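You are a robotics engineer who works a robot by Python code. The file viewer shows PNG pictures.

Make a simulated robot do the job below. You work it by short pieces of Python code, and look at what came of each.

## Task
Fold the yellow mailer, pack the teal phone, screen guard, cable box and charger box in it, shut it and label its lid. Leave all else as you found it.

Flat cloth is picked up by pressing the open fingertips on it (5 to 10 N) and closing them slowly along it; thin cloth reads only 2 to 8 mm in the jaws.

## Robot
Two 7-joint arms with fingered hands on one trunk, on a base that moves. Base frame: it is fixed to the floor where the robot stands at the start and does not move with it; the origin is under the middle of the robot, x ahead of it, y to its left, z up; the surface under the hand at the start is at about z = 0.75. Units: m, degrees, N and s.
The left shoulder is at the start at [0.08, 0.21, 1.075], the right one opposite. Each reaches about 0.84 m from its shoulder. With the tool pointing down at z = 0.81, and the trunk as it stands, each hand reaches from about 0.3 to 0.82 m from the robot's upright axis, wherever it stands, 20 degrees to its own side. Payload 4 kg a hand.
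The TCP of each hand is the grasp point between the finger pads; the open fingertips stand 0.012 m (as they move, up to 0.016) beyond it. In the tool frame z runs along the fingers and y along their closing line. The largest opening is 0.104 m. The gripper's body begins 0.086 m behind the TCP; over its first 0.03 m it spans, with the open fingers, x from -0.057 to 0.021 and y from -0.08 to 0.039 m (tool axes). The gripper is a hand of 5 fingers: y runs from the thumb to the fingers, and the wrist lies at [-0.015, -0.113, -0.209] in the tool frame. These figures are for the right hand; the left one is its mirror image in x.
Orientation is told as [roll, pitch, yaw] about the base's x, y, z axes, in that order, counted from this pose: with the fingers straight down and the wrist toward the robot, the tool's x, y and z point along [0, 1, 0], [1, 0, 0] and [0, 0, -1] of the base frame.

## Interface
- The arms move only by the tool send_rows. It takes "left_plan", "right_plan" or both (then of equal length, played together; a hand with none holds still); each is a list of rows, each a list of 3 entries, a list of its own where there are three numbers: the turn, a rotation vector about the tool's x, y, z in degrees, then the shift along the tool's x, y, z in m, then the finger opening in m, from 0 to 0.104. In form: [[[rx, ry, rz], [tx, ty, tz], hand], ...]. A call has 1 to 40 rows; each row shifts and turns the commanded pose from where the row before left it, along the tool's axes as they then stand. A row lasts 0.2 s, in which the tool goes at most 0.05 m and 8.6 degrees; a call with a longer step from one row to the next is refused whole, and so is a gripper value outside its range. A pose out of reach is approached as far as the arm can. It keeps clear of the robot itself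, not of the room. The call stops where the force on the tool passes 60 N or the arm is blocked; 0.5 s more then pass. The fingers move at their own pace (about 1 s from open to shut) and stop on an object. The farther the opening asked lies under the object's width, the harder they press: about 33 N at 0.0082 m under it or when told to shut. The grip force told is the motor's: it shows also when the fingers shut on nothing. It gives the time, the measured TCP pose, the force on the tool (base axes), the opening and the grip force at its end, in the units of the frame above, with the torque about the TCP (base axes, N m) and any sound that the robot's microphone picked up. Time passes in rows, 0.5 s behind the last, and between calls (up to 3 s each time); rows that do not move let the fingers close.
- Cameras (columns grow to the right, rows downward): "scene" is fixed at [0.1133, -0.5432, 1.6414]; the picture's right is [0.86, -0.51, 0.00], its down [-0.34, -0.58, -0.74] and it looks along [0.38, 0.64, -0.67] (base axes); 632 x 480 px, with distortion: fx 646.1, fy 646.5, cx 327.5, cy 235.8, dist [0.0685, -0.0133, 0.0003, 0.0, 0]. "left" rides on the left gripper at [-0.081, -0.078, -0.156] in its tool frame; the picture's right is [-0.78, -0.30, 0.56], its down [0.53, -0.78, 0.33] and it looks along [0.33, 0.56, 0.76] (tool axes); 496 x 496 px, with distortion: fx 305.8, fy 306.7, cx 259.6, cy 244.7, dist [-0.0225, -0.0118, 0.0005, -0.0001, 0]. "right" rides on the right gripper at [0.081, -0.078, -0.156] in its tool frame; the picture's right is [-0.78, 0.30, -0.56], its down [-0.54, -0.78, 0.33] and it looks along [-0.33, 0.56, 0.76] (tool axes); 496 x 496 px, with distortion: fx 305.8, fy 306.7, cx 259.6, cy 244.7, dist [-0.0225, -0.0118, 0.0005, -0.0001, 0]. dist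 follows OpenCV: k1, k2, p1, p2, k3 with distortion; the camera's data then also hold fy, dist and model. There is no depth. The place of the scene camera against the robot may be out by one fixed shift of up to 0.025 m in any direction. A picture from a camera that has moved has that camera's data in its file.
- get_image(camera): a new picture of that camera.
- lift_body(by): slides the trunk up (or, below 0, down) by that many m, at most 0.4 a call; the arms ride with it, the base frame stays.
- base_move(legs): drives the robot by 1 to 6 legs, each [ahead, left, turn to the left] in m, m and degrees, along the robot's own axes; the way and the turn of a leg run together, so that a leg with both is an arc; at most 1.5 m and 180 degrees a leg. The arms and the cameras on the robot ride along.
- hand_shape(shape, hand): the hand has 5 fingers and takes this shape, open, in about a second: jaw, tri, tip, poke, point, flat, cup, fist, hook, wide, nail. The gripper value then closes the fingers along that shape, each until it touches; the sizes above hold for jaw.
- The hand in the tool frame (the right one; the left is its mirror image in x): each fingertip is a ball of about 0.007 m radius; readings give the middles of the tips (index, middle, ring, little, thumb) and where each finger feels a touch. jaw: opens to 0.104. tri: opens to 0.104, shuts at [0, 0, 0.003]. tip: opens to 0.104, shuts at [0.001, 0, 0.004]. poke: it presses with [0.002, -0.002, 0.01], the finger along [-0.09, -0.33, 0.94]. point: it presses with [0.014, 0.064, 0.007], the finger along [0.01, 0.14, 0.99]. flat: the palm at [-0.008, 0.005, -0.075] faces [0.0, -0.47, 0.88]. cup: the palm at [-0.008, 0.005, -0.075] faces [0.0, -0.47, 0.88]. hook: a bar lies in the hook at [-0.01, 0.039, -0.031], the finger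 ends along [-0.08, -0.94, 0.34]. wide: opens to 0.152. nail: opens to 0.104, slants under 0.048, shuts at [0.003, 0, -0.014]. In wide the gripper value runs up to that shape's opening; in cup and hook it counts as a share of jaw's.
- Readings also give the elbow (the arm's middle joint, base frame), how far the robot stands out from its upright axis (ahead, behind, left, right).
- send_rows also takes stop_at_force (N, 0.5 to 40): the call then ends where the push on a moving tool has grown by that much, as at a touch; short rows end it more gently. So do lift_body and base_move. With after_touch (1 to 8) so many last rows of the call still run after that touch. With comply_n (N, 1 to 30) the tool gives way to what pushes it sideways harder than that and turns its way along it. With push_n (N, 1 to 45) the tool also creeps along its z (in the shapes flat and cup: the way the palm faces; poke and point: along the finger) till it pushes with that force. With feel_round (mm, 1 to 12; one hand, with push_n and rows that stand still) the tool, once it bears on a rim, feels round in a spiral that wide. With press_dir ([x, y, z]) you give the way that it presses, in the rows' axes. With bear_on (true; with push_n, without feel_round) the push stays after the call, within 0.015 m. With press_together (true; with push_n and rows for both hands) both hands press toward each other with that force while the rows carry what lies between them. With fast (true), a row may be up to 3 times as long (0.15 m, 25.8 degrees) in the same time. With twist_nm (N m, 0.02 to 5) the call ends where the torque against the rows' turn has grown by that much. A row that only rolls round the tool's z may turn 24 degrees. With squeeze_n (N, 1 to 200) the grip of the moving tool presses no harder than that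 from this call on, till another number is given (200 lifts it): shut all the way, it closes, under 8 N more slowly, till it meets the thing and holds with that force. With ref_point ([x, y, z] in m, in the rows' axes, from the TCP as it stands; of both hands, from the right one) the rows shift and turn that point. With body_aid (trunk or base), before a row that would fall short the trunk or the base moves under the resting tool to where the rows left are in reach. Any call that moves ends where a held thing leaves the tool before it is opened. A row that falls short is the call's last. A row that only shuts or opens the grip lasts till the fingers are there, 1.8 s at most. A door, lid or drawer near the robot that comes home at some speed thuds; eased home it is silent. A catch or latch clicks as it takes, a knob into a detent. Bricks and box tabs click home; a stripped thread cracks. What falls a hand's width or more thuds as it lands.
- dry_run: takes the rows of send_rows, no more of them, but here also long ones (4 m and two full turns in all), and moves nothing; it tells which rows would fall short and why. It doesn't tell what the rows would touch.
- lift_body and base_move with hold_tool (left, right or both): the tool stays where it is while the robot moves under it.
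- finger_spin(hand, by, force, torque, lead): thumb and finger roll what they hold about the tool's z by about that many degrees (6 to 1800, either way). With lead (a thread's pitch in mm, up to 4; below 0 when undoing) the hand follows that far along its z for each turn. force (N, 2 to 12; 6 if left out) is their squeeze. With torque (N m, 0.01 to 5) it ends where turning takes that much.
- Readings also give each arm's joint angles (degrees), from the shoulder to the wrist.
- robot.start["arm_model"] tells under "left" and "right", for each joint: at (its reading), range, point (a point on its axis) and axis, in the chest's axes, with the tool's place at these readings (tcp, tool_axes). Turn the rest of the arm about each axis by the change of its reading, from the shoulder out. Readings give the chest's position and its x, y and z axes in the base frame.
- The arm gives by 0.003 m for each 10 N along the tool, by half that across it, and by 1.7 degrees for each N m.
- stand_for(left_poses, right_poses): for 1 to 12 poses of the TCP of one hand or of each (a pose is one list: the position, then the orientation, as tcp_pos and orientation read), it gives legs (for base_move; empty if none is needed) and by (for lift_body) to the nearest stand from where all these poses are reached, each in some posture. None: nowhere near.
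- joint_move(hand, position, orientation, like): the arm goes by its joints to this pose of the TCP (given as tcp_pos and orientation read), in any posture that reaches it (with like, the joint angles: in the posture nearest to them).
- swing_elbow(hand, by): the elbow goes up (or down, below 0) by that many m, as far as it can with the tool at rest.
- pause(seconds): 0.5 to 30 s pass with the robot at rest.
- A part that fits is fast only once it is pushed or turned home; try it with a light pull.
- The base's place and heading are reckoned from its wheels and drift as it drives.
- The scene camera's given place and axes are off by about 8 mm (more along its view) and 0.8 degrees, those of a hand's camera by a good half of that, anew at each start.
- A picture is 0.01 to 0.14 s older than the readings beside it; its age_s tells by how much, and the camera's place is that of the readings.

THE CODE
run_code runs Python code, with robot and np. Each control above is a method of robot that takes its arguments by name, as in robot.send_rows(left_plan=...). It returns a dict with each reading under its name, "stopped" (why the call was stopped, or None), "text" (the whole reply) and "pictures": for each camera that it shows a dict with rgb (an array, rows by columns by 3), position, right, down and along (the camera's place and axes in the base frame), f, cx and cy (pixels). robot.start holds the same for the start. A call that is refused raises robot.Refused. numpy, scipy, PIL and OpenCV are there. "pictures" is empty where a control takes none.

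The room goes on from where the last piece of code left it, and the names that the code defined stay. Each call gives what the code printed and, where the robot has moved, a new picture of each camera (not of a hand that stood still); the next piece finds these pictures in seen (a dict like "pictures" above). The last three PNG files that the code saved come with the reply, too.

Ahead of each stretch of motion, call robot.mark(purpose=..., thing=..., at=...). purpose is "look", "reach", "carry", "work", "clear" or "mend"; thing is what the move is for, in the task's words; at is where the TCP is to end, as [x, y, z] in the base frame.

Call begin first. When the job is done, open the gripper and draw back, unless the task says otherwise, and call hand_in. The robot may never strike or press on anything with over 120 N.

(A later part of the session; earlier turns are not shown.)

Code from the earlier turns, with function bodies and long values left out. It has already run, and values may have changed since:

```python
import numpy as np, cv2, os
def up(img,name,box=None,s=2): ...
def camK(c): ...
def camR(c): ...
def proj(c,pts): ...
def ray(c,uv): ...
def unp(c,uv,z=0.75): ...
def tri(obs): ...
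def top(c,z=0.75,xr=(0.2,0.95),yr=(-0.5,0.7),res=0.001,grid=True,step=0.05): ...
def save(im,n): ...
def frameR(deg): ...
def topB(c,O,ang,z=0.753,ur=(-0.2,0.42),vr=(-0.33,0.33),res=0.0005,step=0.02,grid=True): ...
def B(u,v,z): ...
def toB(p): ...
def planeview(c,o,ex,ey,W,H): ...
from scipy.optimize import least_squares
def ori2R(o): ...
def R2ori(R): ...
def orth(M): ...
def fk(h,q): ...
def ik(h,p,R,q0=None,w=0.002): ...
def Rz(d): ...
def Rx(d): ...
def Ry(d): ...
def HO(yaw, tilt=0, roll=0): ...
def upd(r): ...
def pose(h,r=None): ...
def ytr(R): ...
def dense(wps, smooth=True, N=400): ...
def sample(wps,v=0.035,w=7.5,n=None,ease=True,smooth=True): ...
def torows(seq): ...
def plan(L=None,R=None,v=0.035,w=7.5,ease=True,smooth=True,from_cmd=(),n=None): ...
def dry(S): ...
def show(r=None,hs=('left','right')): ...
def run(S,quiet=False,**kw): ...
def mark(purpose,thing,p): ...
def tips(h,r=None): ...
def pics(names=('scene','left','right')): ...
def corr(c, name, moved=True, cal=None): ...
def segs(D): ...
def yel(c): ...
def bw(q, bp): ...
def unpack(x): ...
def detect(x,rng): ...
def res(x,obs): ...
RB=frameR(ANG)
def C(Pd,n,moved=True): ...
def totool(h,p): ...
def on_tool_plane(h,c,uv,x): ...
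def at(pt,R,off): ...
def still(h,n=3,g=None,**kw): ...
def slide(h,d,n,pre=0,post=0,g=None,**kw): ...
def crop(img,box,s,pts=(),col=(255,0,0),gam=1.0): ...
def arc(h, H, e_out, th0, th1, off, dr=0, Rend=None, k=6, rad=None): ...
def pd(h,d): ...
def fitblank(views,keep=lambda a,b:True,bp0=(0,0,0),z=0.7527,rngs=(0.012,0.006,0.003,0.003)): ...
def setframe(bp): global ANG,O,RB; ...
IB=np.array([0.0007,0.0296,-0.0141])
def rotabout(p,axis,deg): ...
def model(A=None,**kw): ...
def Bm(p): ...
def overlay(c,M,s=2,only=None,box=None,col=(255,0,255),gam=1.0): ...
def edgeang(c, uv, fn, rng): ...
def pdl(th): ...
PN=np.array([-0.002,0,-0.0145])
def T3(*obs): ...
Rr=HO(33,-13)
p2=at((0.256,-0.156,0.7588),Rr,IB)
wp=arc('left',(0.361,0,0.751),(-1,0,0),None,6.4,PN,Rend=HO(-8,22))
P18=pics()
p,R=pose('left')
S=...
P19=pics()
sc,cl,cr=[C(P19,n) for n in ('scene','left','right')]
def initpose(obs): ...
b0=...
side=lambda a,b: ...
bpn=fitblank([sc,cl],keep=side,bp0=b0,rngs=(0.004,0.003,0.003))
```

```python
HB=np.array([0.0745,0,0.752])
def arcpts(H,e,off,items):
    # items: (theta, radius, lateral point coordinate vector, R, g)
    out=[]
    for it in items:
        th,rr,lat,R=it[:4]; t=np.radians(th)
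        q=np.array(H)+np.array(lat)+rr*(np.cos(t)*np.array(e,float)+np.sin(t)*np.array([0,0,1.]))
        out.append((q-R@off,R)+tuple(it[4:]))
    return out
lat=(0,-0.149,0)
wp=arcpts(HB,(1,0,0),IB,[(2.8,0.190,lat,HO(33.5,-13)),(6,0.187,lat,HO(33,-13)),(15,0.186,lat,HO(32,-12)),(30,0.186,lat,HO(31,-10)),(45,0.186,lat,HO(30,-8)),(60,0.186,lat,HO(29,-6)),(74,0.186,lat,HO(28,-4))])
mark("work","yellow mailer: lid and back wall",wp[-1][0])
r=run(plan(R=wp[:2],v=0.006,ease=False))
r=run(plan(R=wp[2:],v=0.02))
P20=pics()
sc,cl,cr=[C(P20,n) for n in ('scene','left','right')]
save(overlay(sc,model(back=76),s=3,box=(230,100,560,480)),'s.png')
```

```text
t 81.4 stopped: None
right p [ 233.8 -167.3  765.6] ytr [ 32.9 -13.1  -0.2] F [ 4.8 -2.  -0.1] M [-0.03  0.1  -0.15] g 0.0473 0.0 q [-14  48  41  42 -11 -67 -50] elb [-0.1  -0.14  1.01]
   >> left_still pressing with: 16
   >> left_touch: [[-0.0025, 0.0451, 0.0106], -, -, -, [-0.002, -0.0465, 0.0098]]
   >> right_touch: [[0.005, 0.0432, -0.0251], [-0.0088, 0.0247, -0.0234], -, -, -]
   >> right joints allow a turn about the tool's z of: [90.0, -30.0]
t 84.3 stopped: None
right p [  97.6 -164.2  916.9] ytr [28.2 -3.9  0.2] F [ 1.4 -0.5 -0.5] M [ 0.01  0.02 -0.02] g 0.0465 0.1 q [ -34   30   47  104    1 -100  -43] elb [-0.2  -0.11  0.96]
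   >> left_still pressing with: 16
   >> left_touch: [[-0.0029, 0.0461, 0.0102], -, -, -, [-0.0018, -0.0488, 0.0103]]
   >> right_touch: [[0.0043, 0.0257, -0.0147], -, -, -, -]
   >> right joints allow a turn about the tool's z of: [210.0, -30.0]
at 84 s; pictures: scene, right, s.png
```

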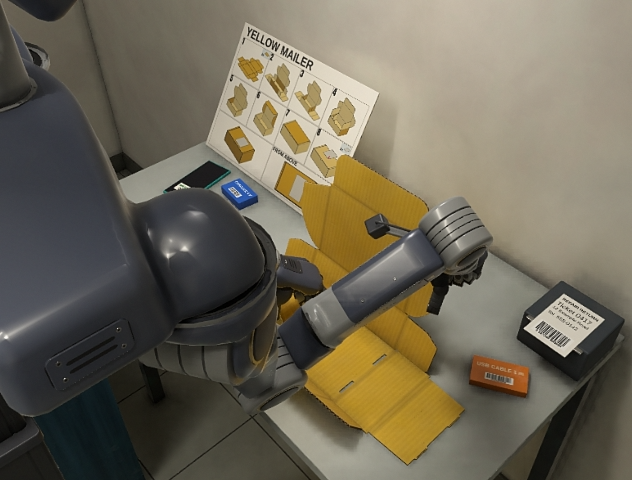

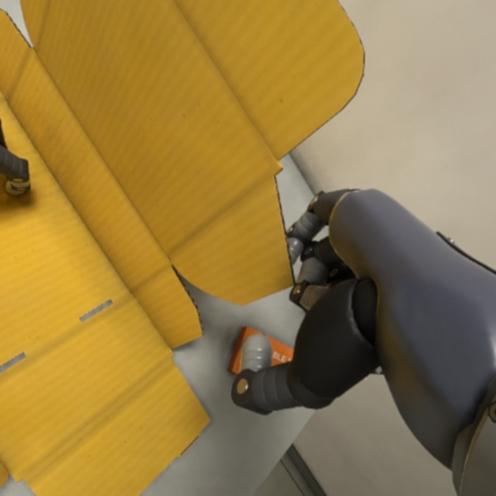

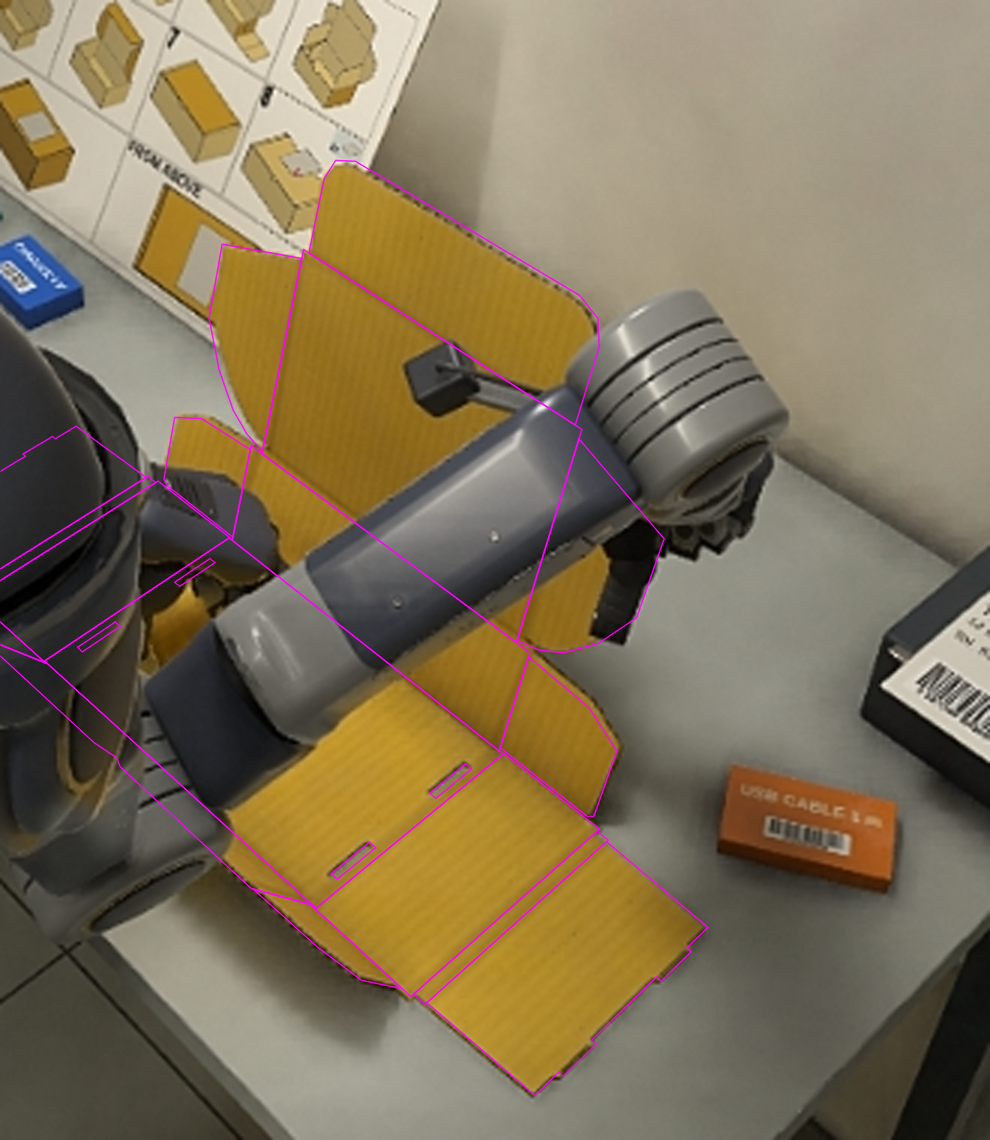

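```python
wp=arcpts(HB,(1,0,0),IB,[(60,0.1855,lat,HO(28,-5)),(45,0.1855,lat,HO(28,-6)),(28,0.1855,lat,HO(28,-8))])
mark("work","yellow mailer: lid and back wall",wp[-1][0])
r=run(plan(R=wp,v=0.025))
P21=pics()
sc,cl,cr=[C(P21,n) for n in ('scene','left','right')]
save(overlay(sc,model(back=30),s=3,box=(230,100,560,480)),'s.png')
```

```text
t 86.9 stopped: None
right p [ 213.1 -163.9  830.4] ytr [28.  -7.7  0.2] F [ 0.4 -0.2 -0.6] M [-0.01 -0.05 -0.01] g 0.0463 0.1 q [-22  43  43  65  -7 -78 -46] elb [-0.13 -0.12  1.  ]
   >> left_still pressing with: 16
   >> left_touch: [[-0.0026, 0.0445, 0.0102], -, -, -, [-0.0019, -0.0479, 0.01]]
   >> right_touch: [[0.0032, 0.0265, -0.0189], -, -, -, -]
   >> right joints allow a turn about the tool's z of: [120.0, -60.0]
at 87 s; pictures: scene, right, s.png
```

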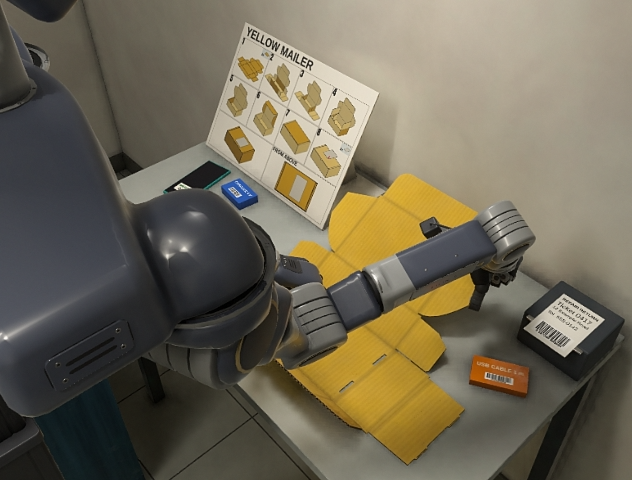

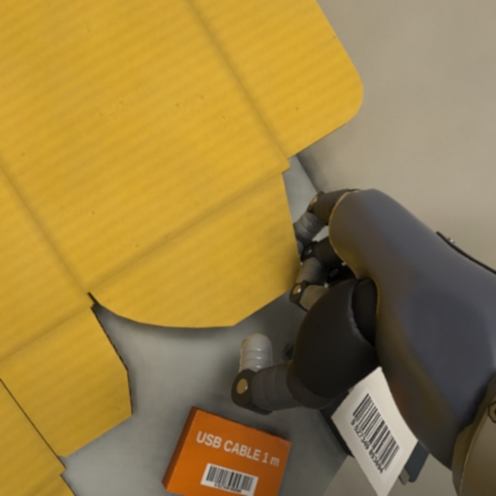

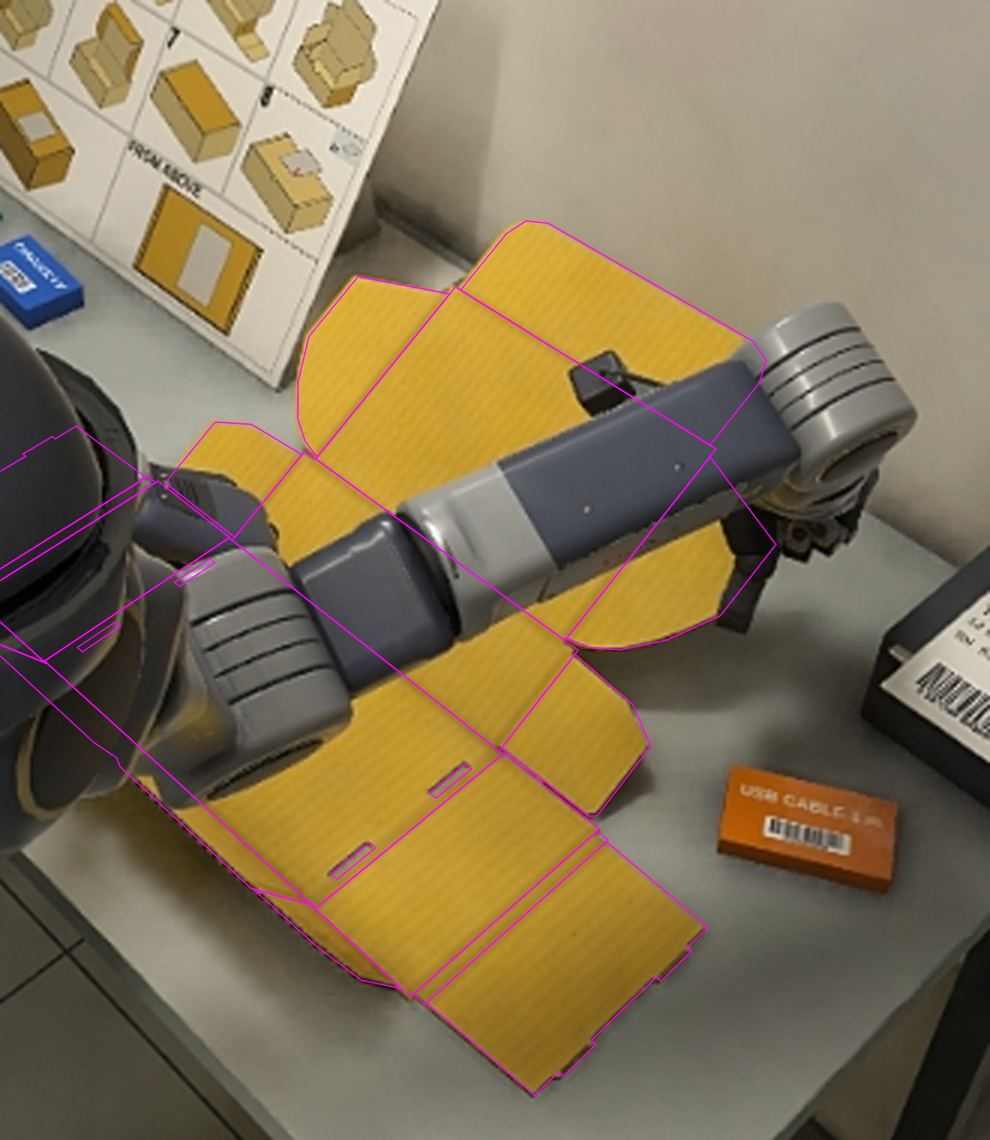

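```python
wp=arcpts(HB,(1,0,0),IB,[(20,0.1855,lat,HO(28,-9))])
r=run(plan(R=wp,v=0.015))
mark("reach","yellow mailer: hold the left flap",(-0.012,0.238,0.763))
p,R=pose('left')
r=run(plan(L=[(p+[0,0.01,0.028],R),((-0.012,0.14,0.80),HO(-25)),((-0.012,0.228,0.79),HO(-20)),((-0.012,0.238,0.775),HO(-20))],v=0.035))
r=still('left',5,push_n=16,bear_on=True)
P22=pics()
sc,cl,cr=[C(P22,n) for n in ('scene','left','right')]
save(overlay(sc,model(back=22),s=3,box=(230,100,560,480)),'s.png');save(overlay(cl,model(back=22)),'l.png')
```

```text
t 87.8 stopped: None
right p [ 221.8 -163.9  806.4] ytr [27.9 -9.  -0.2] F [ 2.7 -0.3 -0.1] M [ 0.01 -0.02 -0.03] g 0.0464 0.0 q [-20  44  42  58  -8 -73 -46] elb [-0.13 -0.12  1.  ]
   >> left_still pressing with: 16
   >> left_touch: [[-0.0032, 0.0453, 0.01], -, -, -, [-0.0014, -0.0471, 0.0097]]
   >> right_touch: [[0.0021, 0.0284, -0.0189], [-0.0081, 0.0253, -0.0229], -, -, -]
   >> right joints allow a turn about the tool's z of: [110.0, -50.0]
t 90.5 stopped: None
left p [-12.6 238.8 768.7] ytr [-20.1  -0.3  -0. ] F [0.2 1.1 0.6] M [-0.01  0.01  0.  ] g 0.0707 0.1 q [ 13 -16   7 109  26 -65 -43] elb [-0.4   0.2   0.94]
   >> left joints allow a turn about the tool's z of: [80.0, -120.0]
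t 92.0 stopped: None
left p [-10.8 239.5 763.1] ytr [-19.9   0.3   0.5] F [-4.1  1.3 17.6] M [-0.14 -0.22  0.07] g 0.0704 0.0 q [ 13 -16   7 108  26 -63 -44] elb [-0.4   0.2   0.94]
   >> left_mean force: [-1.94, -0.39, 12.31]
   >> left_still pressing with: 16
   >> left_touch: [[-0.003, 0.0442, 0.0108], -, -, -, [-0.0013, -0.0483, 0.0104]]
   >> right_mean force: [0.33, 0.06, -0.08]
   >> right_touch: [[0.0013, 0.0277, -0.0191], -, -, -, -]
   >> left joints allow a turn about the tool's z of: [90.0, -120.0]
at 92 s; pictures: scene, right, left, s.png, l.png
```

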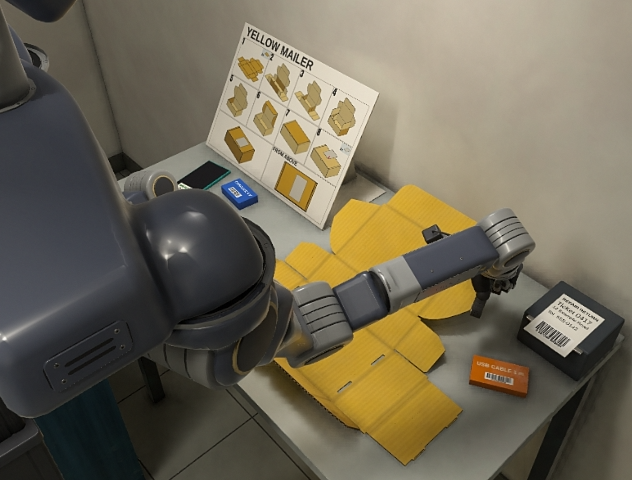

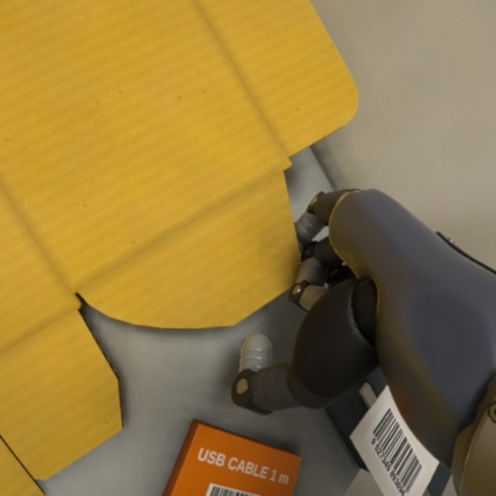

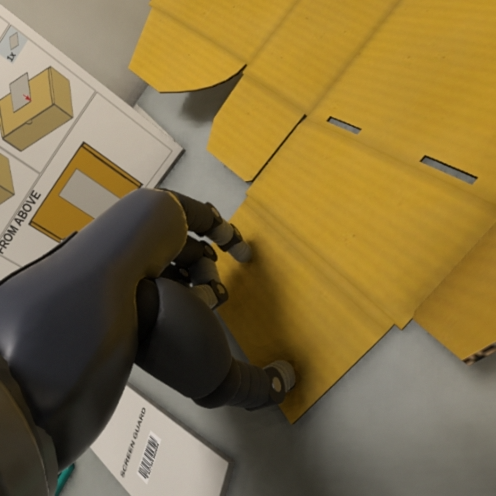

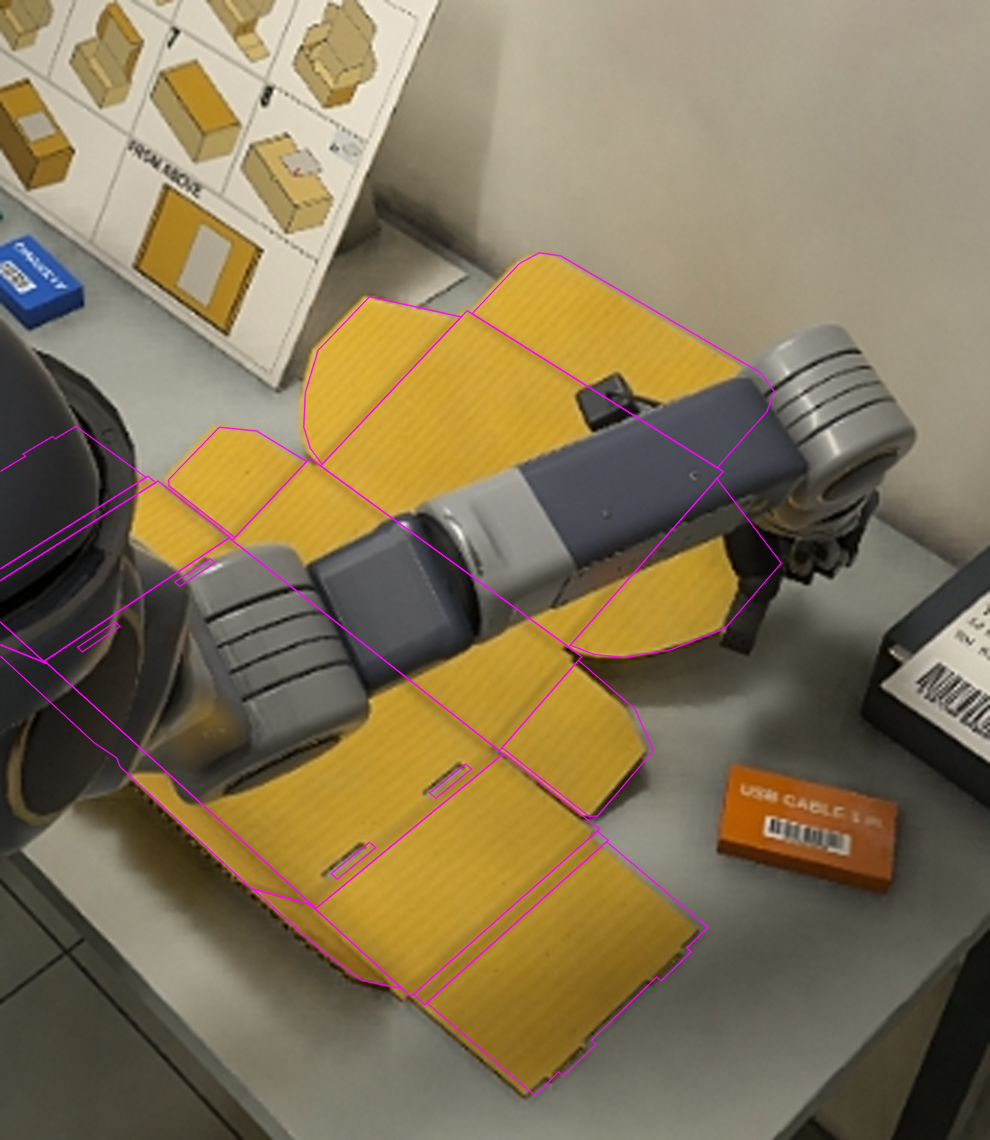

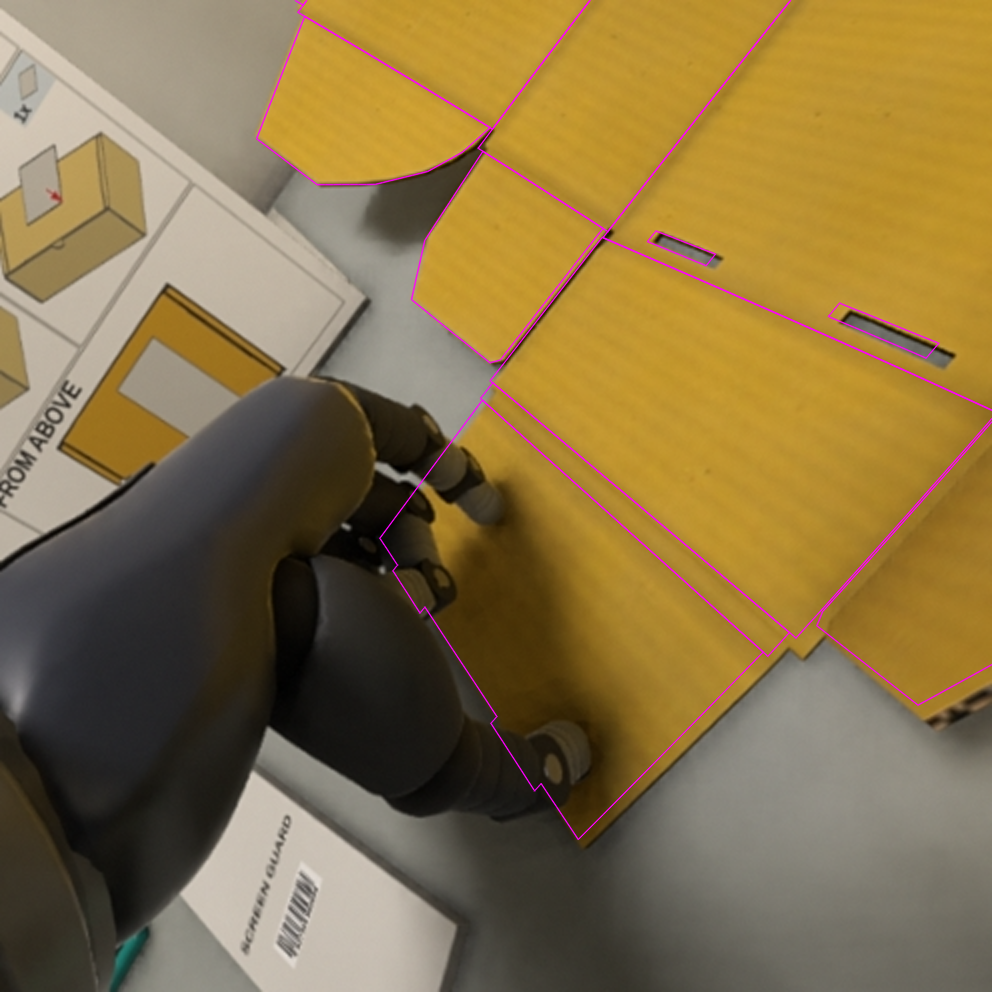

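```python
HB=np.array([0.0715,0,0.752])
wp=arcpts(HB,(1,0,0),IB,[(35,0.187,lat,HO(28,-7)),(50,0.187,lat,HO(28,-6)),(65,0.186,lat,HO(27,-4)),(80,0.185,lat,HO(26,-2)),(92,0.184,lat,HO(25,0)),(105,0.183,lat,HO(24,2))])
mark("work","yellow mailer: lid and back wall",wp[-1][0])
r=run(plan(R=wp,v=0.025))
P23=pics()
sc,cl,cr=[C(P23,n) for n in ('scene','left','right')]
save(overlay(sc,model(back=107),s=3,box=(230,100,560,480)),'s.png')
```

```text
t 94.9 stopped: None
right p [-2.000e-01 -1.628e+02  9.148e+02] ytr [23.9  2.5  0.1] F [-0.1 -2.4  4. ] M [ 0.02 -0.06 -0.04] g 0.0459 0.0 q [-46  -1  52 128  20 -91 -24] elb [-0.33 -0.2   0.92]
   >> left_still pressing with: 16
   >> left_touch: [[-0.0027, 0.0487, 0.0093], -, -, -, [0.0007, -0.0491, 0.0102]]
   >> right_touch: [[0.004, 0.0246, -0.0141], [-0.0065, 0.0141, -0.0245], -, -, -]
   >> right joints allow a turn about the tool's z of: [240.0, -30.0]
at 95 s; pictures: scene, right, s.png
```

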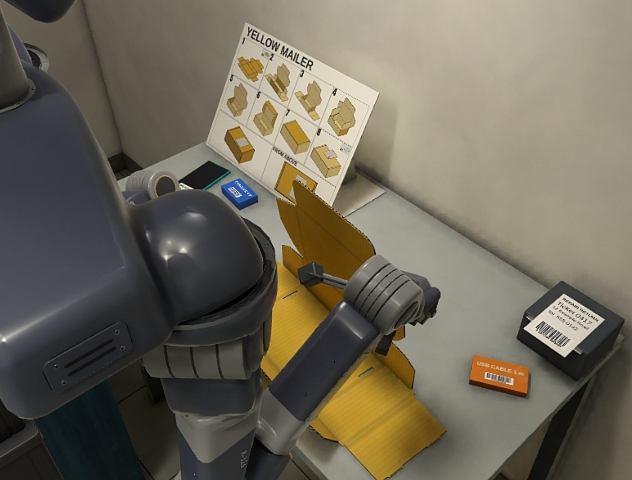

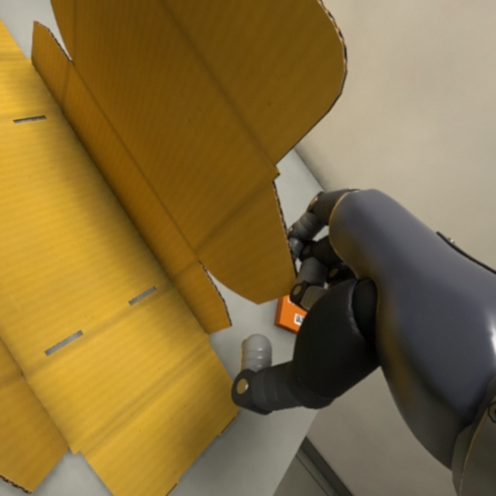

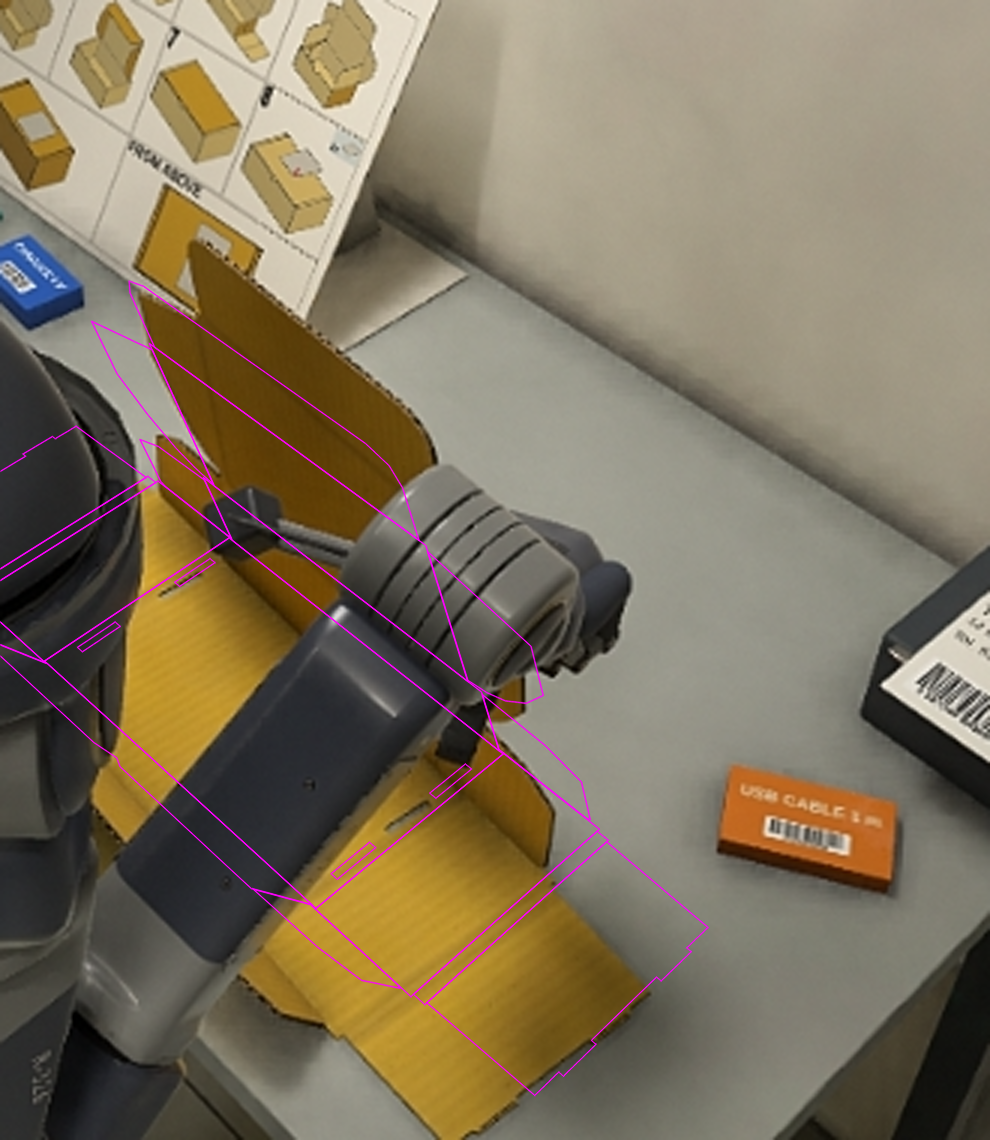

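```python
b0=initpose([(sc,(0.069,-0.268),(446.3,431)),(cr,(0.0535,-0.108),(154.5,287.5)),(cr,(-0.0535,-0.108),(45,350)),(cr,(0.0535,0.108),(45,119))])
bpn=fitblank([sc,cr],keep=side,bp0=b0,rngs=(0.004,0.003,0.003))
setframe(bpn)
e=edgeang(cr,(277,169),lambda a:model(back=a)['lid'][[2,3]],(60,130)); print(e)
save(overlay(sc,model(back=e[1]),s=3,box=(230,100,560,480)),'s.png');save(overlay(cr,model(back=e[1])),'r.png');save(overlay(cl,model(back=e[1])),'l.png')
print(np.round(tips('right')[[0,4]]*1000,1),ytr(pose('right')[1])); print(np.round(tips('left')[[0,4]]*1000,1))
```

```text
init [-23.8   0.1] -5.88 [ 1.2 -0.2 -1.6 -0.1  0.2  0.5  0.7 -0.7]
n 46 med 0.37 shift(u,v) mm [-24.3   0.6] turn -5.61
frame [0.44430653 0.08328267] 7.364811630607928
(np.float64(3.0129488105363778), np.float64(94.5))
[[  65.  -145.9  930.4]
 [  11.9 -173.9  928.3]] [29.5  2.5  0.1]
[[ 33.2 226.3 759. ]
 [-50.7 252.7 760.2]]
at 95 s; pictures: s.png, r.png, l.png
```

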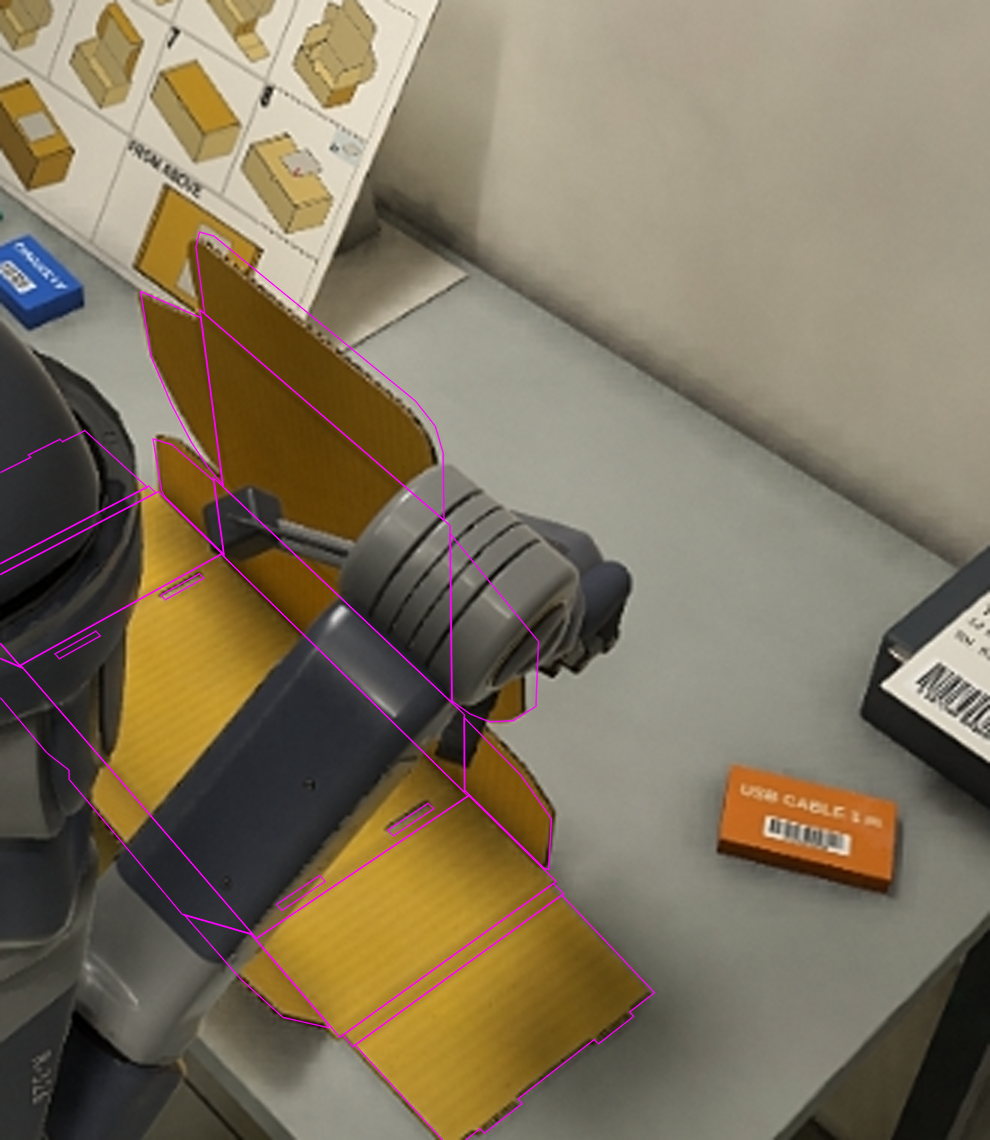

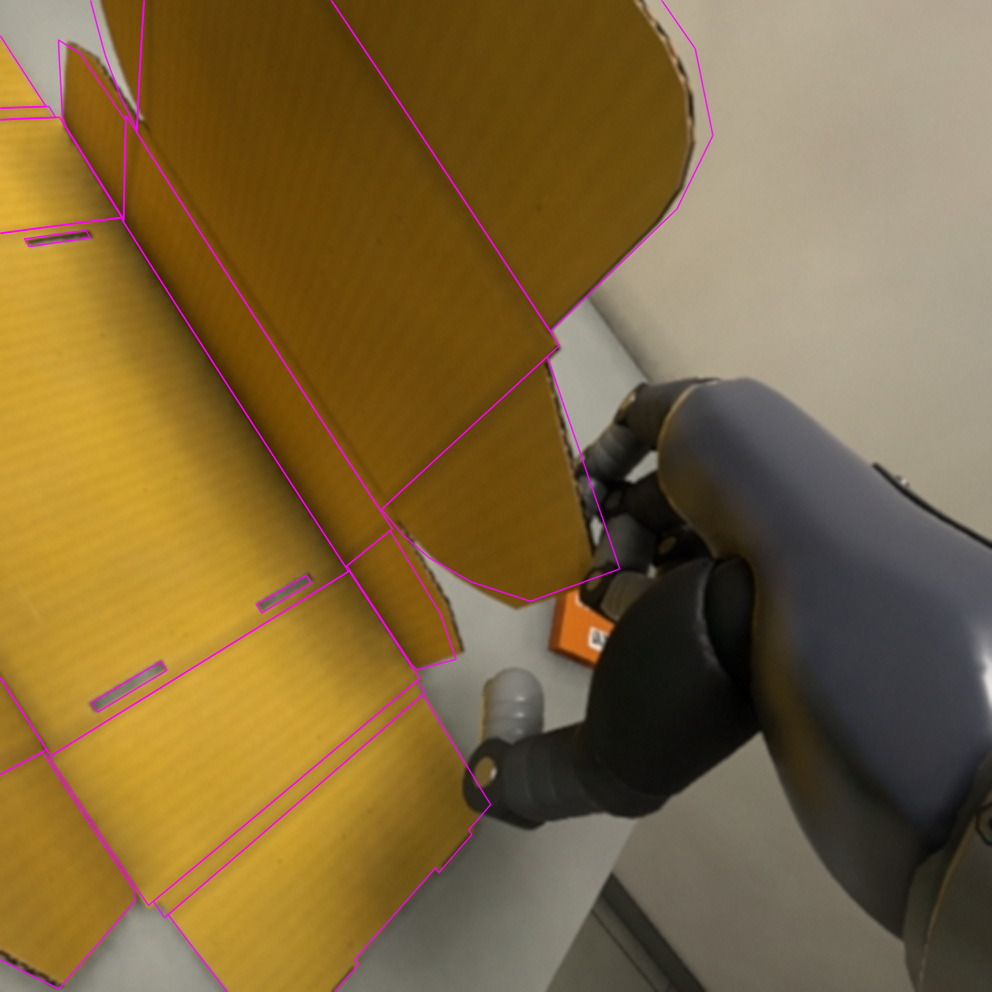

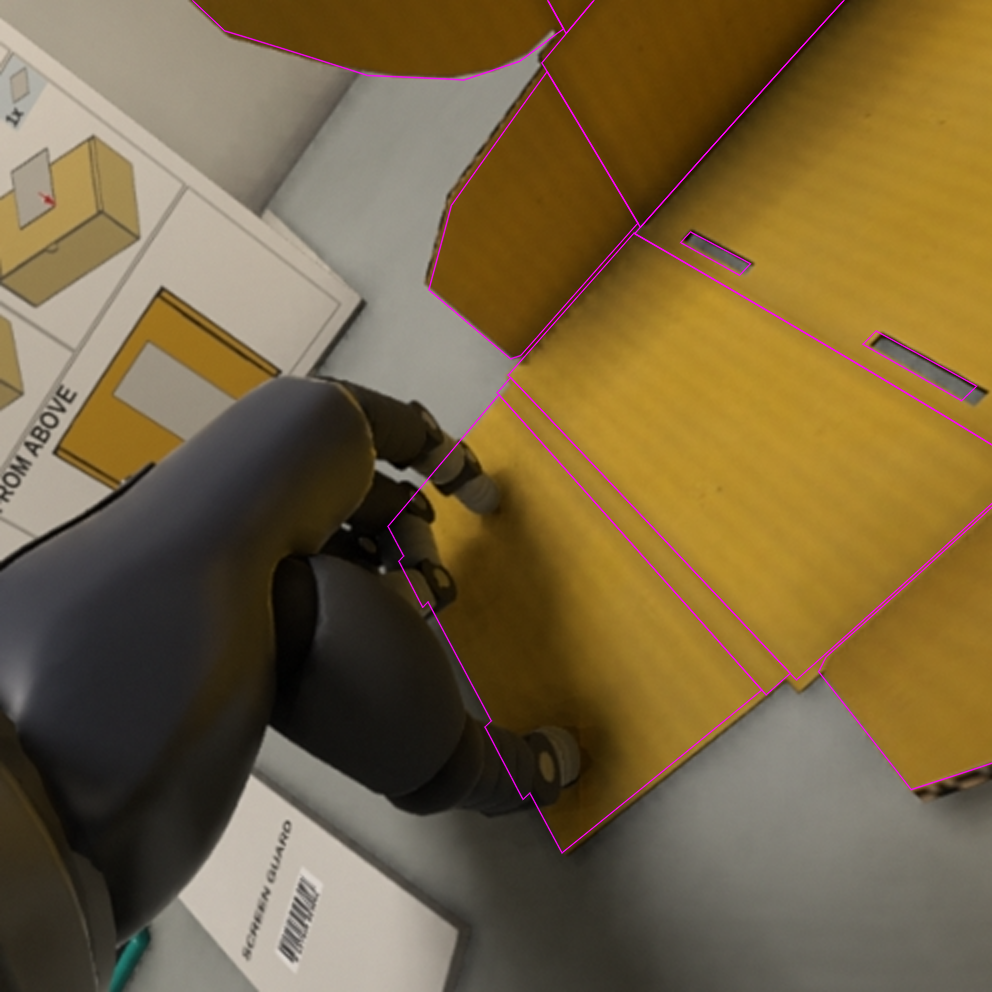

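```python
r=still('left',4,push_n=36,bear_on=True)
HB=np.array([0.0745,0,0.752]); lat=(0,-0.1465,0)
wp=arcpts(HB,(1,0,0),IB,[(105,0.181,lat,HO(28,3)),(120,0.181,lat,HO(26,4)),(135,0.180,lat,HO(24,4)),(148,0.180,lat,HO(22,4))])
mark("work","yellow mailer: lid and back wall",wp[-1][0])
r=run(plan(R=wp,v=0.022))
P24=pics()
sc,cl,cr=[C(P24,n) for n in ('scene','left','right')]
save(overlay(sc,model(back=149),s=3,box=(200,100,530,480)),'s.png');save(overlay(cl,model(back=149)),'l.png')
```

```text
t 96.2 stopped: None
left p [ -8.9 237.5 763.3] ytr [-14.6   0.1   0.9] F [-1.7 -1.4 36.4] M [ 0.09  0.45 -0.09] g 0.0707 0.1 q [ 13 -15   6 107  26 -63 -44] elb [-0.39  0.16  0.94]
   >> left_mean force: [-1.22, -1.7, 32.67]
   >> left_still pressing with: 36
   >> left_touch: [[-0.0024, 0.0463, 0.0099], -, -, -, [0.0006, -0.0501, 0.0092]]
   >> right_mean force: [0.84, -0.13, 3.14]
   >> right_touch: [[0.0042, 0.0252, -0.0131], [-0.0069, 0.0151, -0.0238], -, -, -]
   >> left joints allow a turn about the tool's z of: [90.0, -120.0]
t 98.5 stopped: None
right p [-104.2 -157.2  831.5] ytr [21.5  3.9  0.3] F [ 1.5 -1.6  1.6] M [ 0.01 -0.02 -0.03] g 0.0461 0.1 q [-31 -54   7 134  -3 -40  13] elb [-0.47 -0.37  1.06]
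   >> left_still pressing with: 36
   >> left_touch: [[-0.0027, 0.0467, 0.0103], -, -, -, [-0.0002, -0.0483, 0.0099]]
   >> right_touch: [[0.0042, 0.0268, -0.0062], -, -, -, -]
   >> right joints allow a turn about the tool's z of: [40.0, -130.0]
at 99 s; pictures: scene, right, s.png, l.png
```

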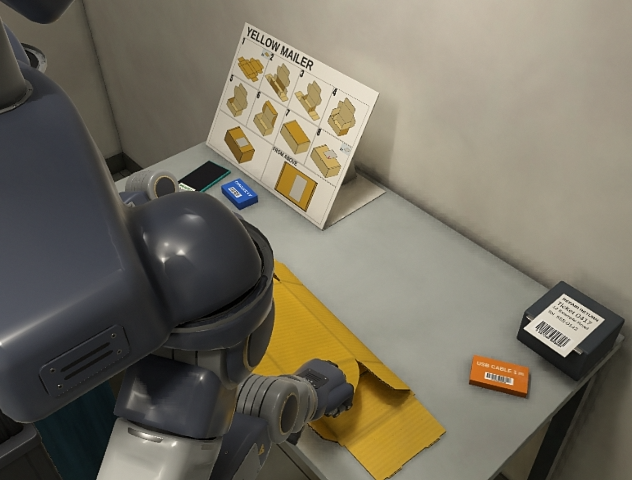

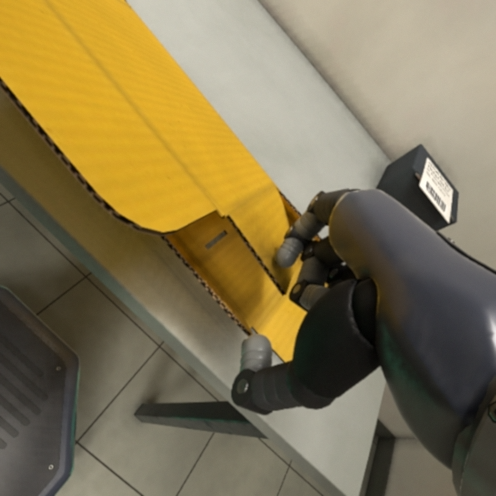

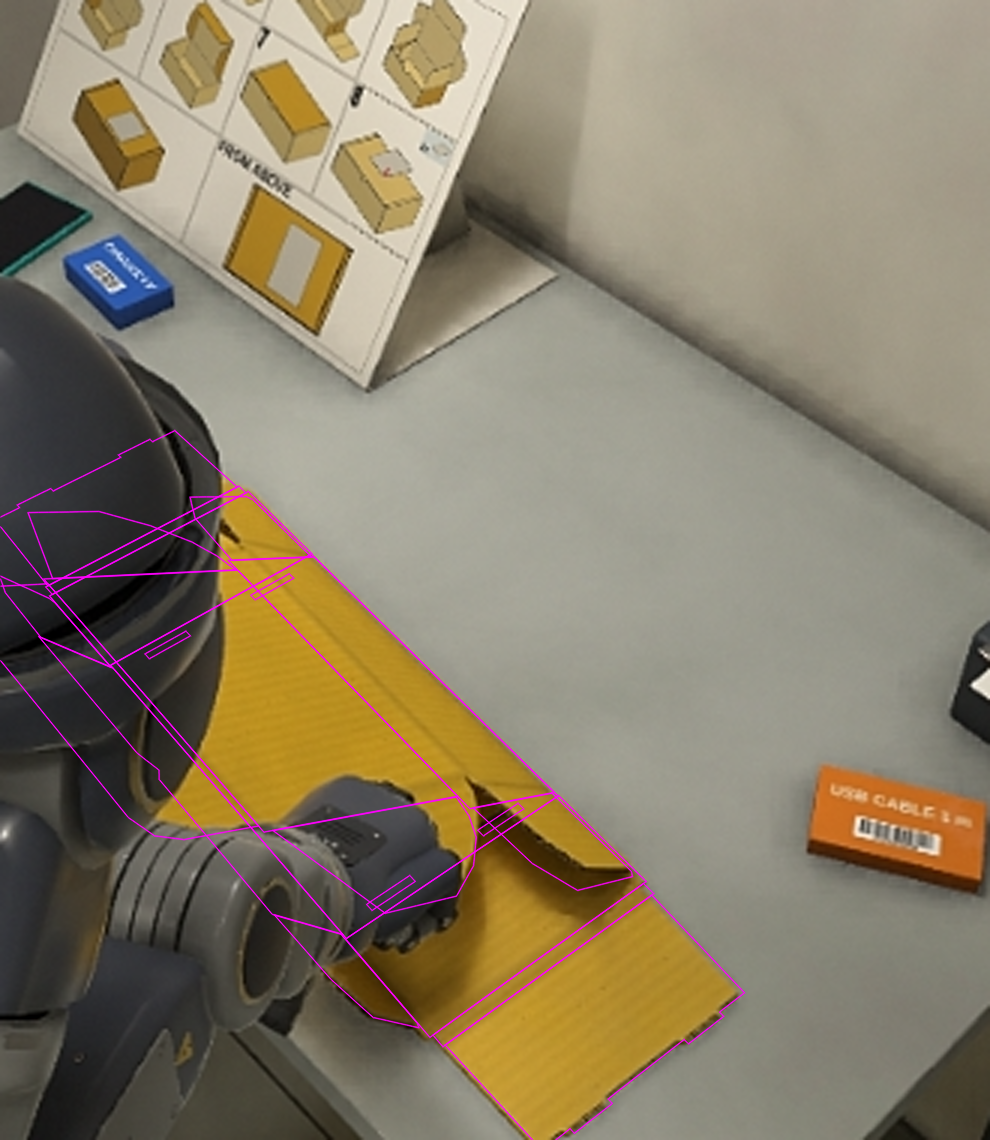

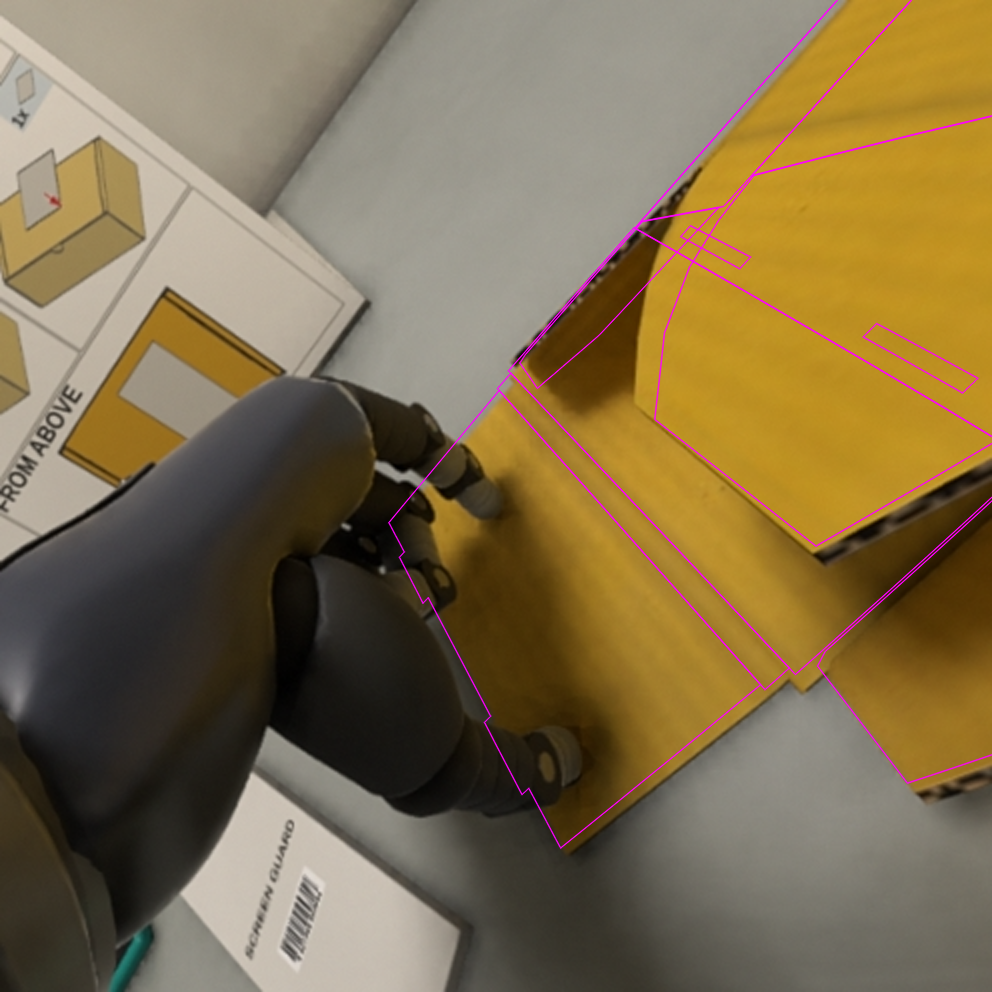

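```python
def fitang(obs,names,x0):
    def rs(x):
        M=model(**dict(zip(names,x))); return np.concatenate([proj(c,Bm(M[k][i]))[0]-np.array(uv) for c,k,i,uv in obs])
    s=least_squares(rs,x0); print(dict(zip(names,np.round(s.x,1))),np.round(s.fun,1)); return s.x
fitang([(sc,'ebR',4,(395,389.3)),(sc,'ebR',5,(360.5,363)),(cl,'dL',5,(410,277)),(cl,'dL',4,(319,202)),(cr,'lid',3,(217,212))],['back','lid'],[137,15])
```

```text
{'back': np.float64(142.3), 'lid': np.float64(11.6)} [-15.8  -6.   -1.    1.6  -2.   -3.4   0.9   0.7   0.2   8.8]
at 99 s; pictures: none, as the robot has not moved
```

```python
wp=arcpts(HB,(1,0,0),IB,[(130,0.183,lat,HO(24,4)),(110,0.184,lat,HO(26,3)),(90,0.184,lat,HO(28,2)),(70,0.184,(0,-0.15,0),HO(32,2))])
mark("clear","yellow mailer: lid and back wall",wp[-1][0])
r=run(plan(R=wp,v=0.035))
P25=pics()
sc,cl,cr=[C(P25,n) for n in ('scene','left','right')]
save(overlay(sc,model(back=80),s=3,box=(200,100,530,480)),'s.png');save(overlay(cl,model(back=80)),'l.png');save(overlay(cr,model(back=80)),'r.png')
```

```text
t 100.9 stopped: None
right p [ 112.6 -162.7  909.6] ytr [32.2  1.8 -0.2] F [ 1.1 -0.4  2.1] M [ 0.02 -0.02  0.  ] g 0.0463 0.0 q [-40  21  56 112  10 -95 -42] elb [-0.21 -0.15  0.94]
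   >> left_still pressing with: 36
   >> left_touch: [[-0.0028, 0.045, 0.0095], -, -, -, [0.0003, -0.05, 0.0101]]
   >> right_touch: [-, [-0.0067, 0.014, -0.023], -, -, -]
   >> right joints allow a turn about the tool's z of: [230.0, -40.0]
at 101 s; pictures: scene, right, s.png, l.png, r.png
```

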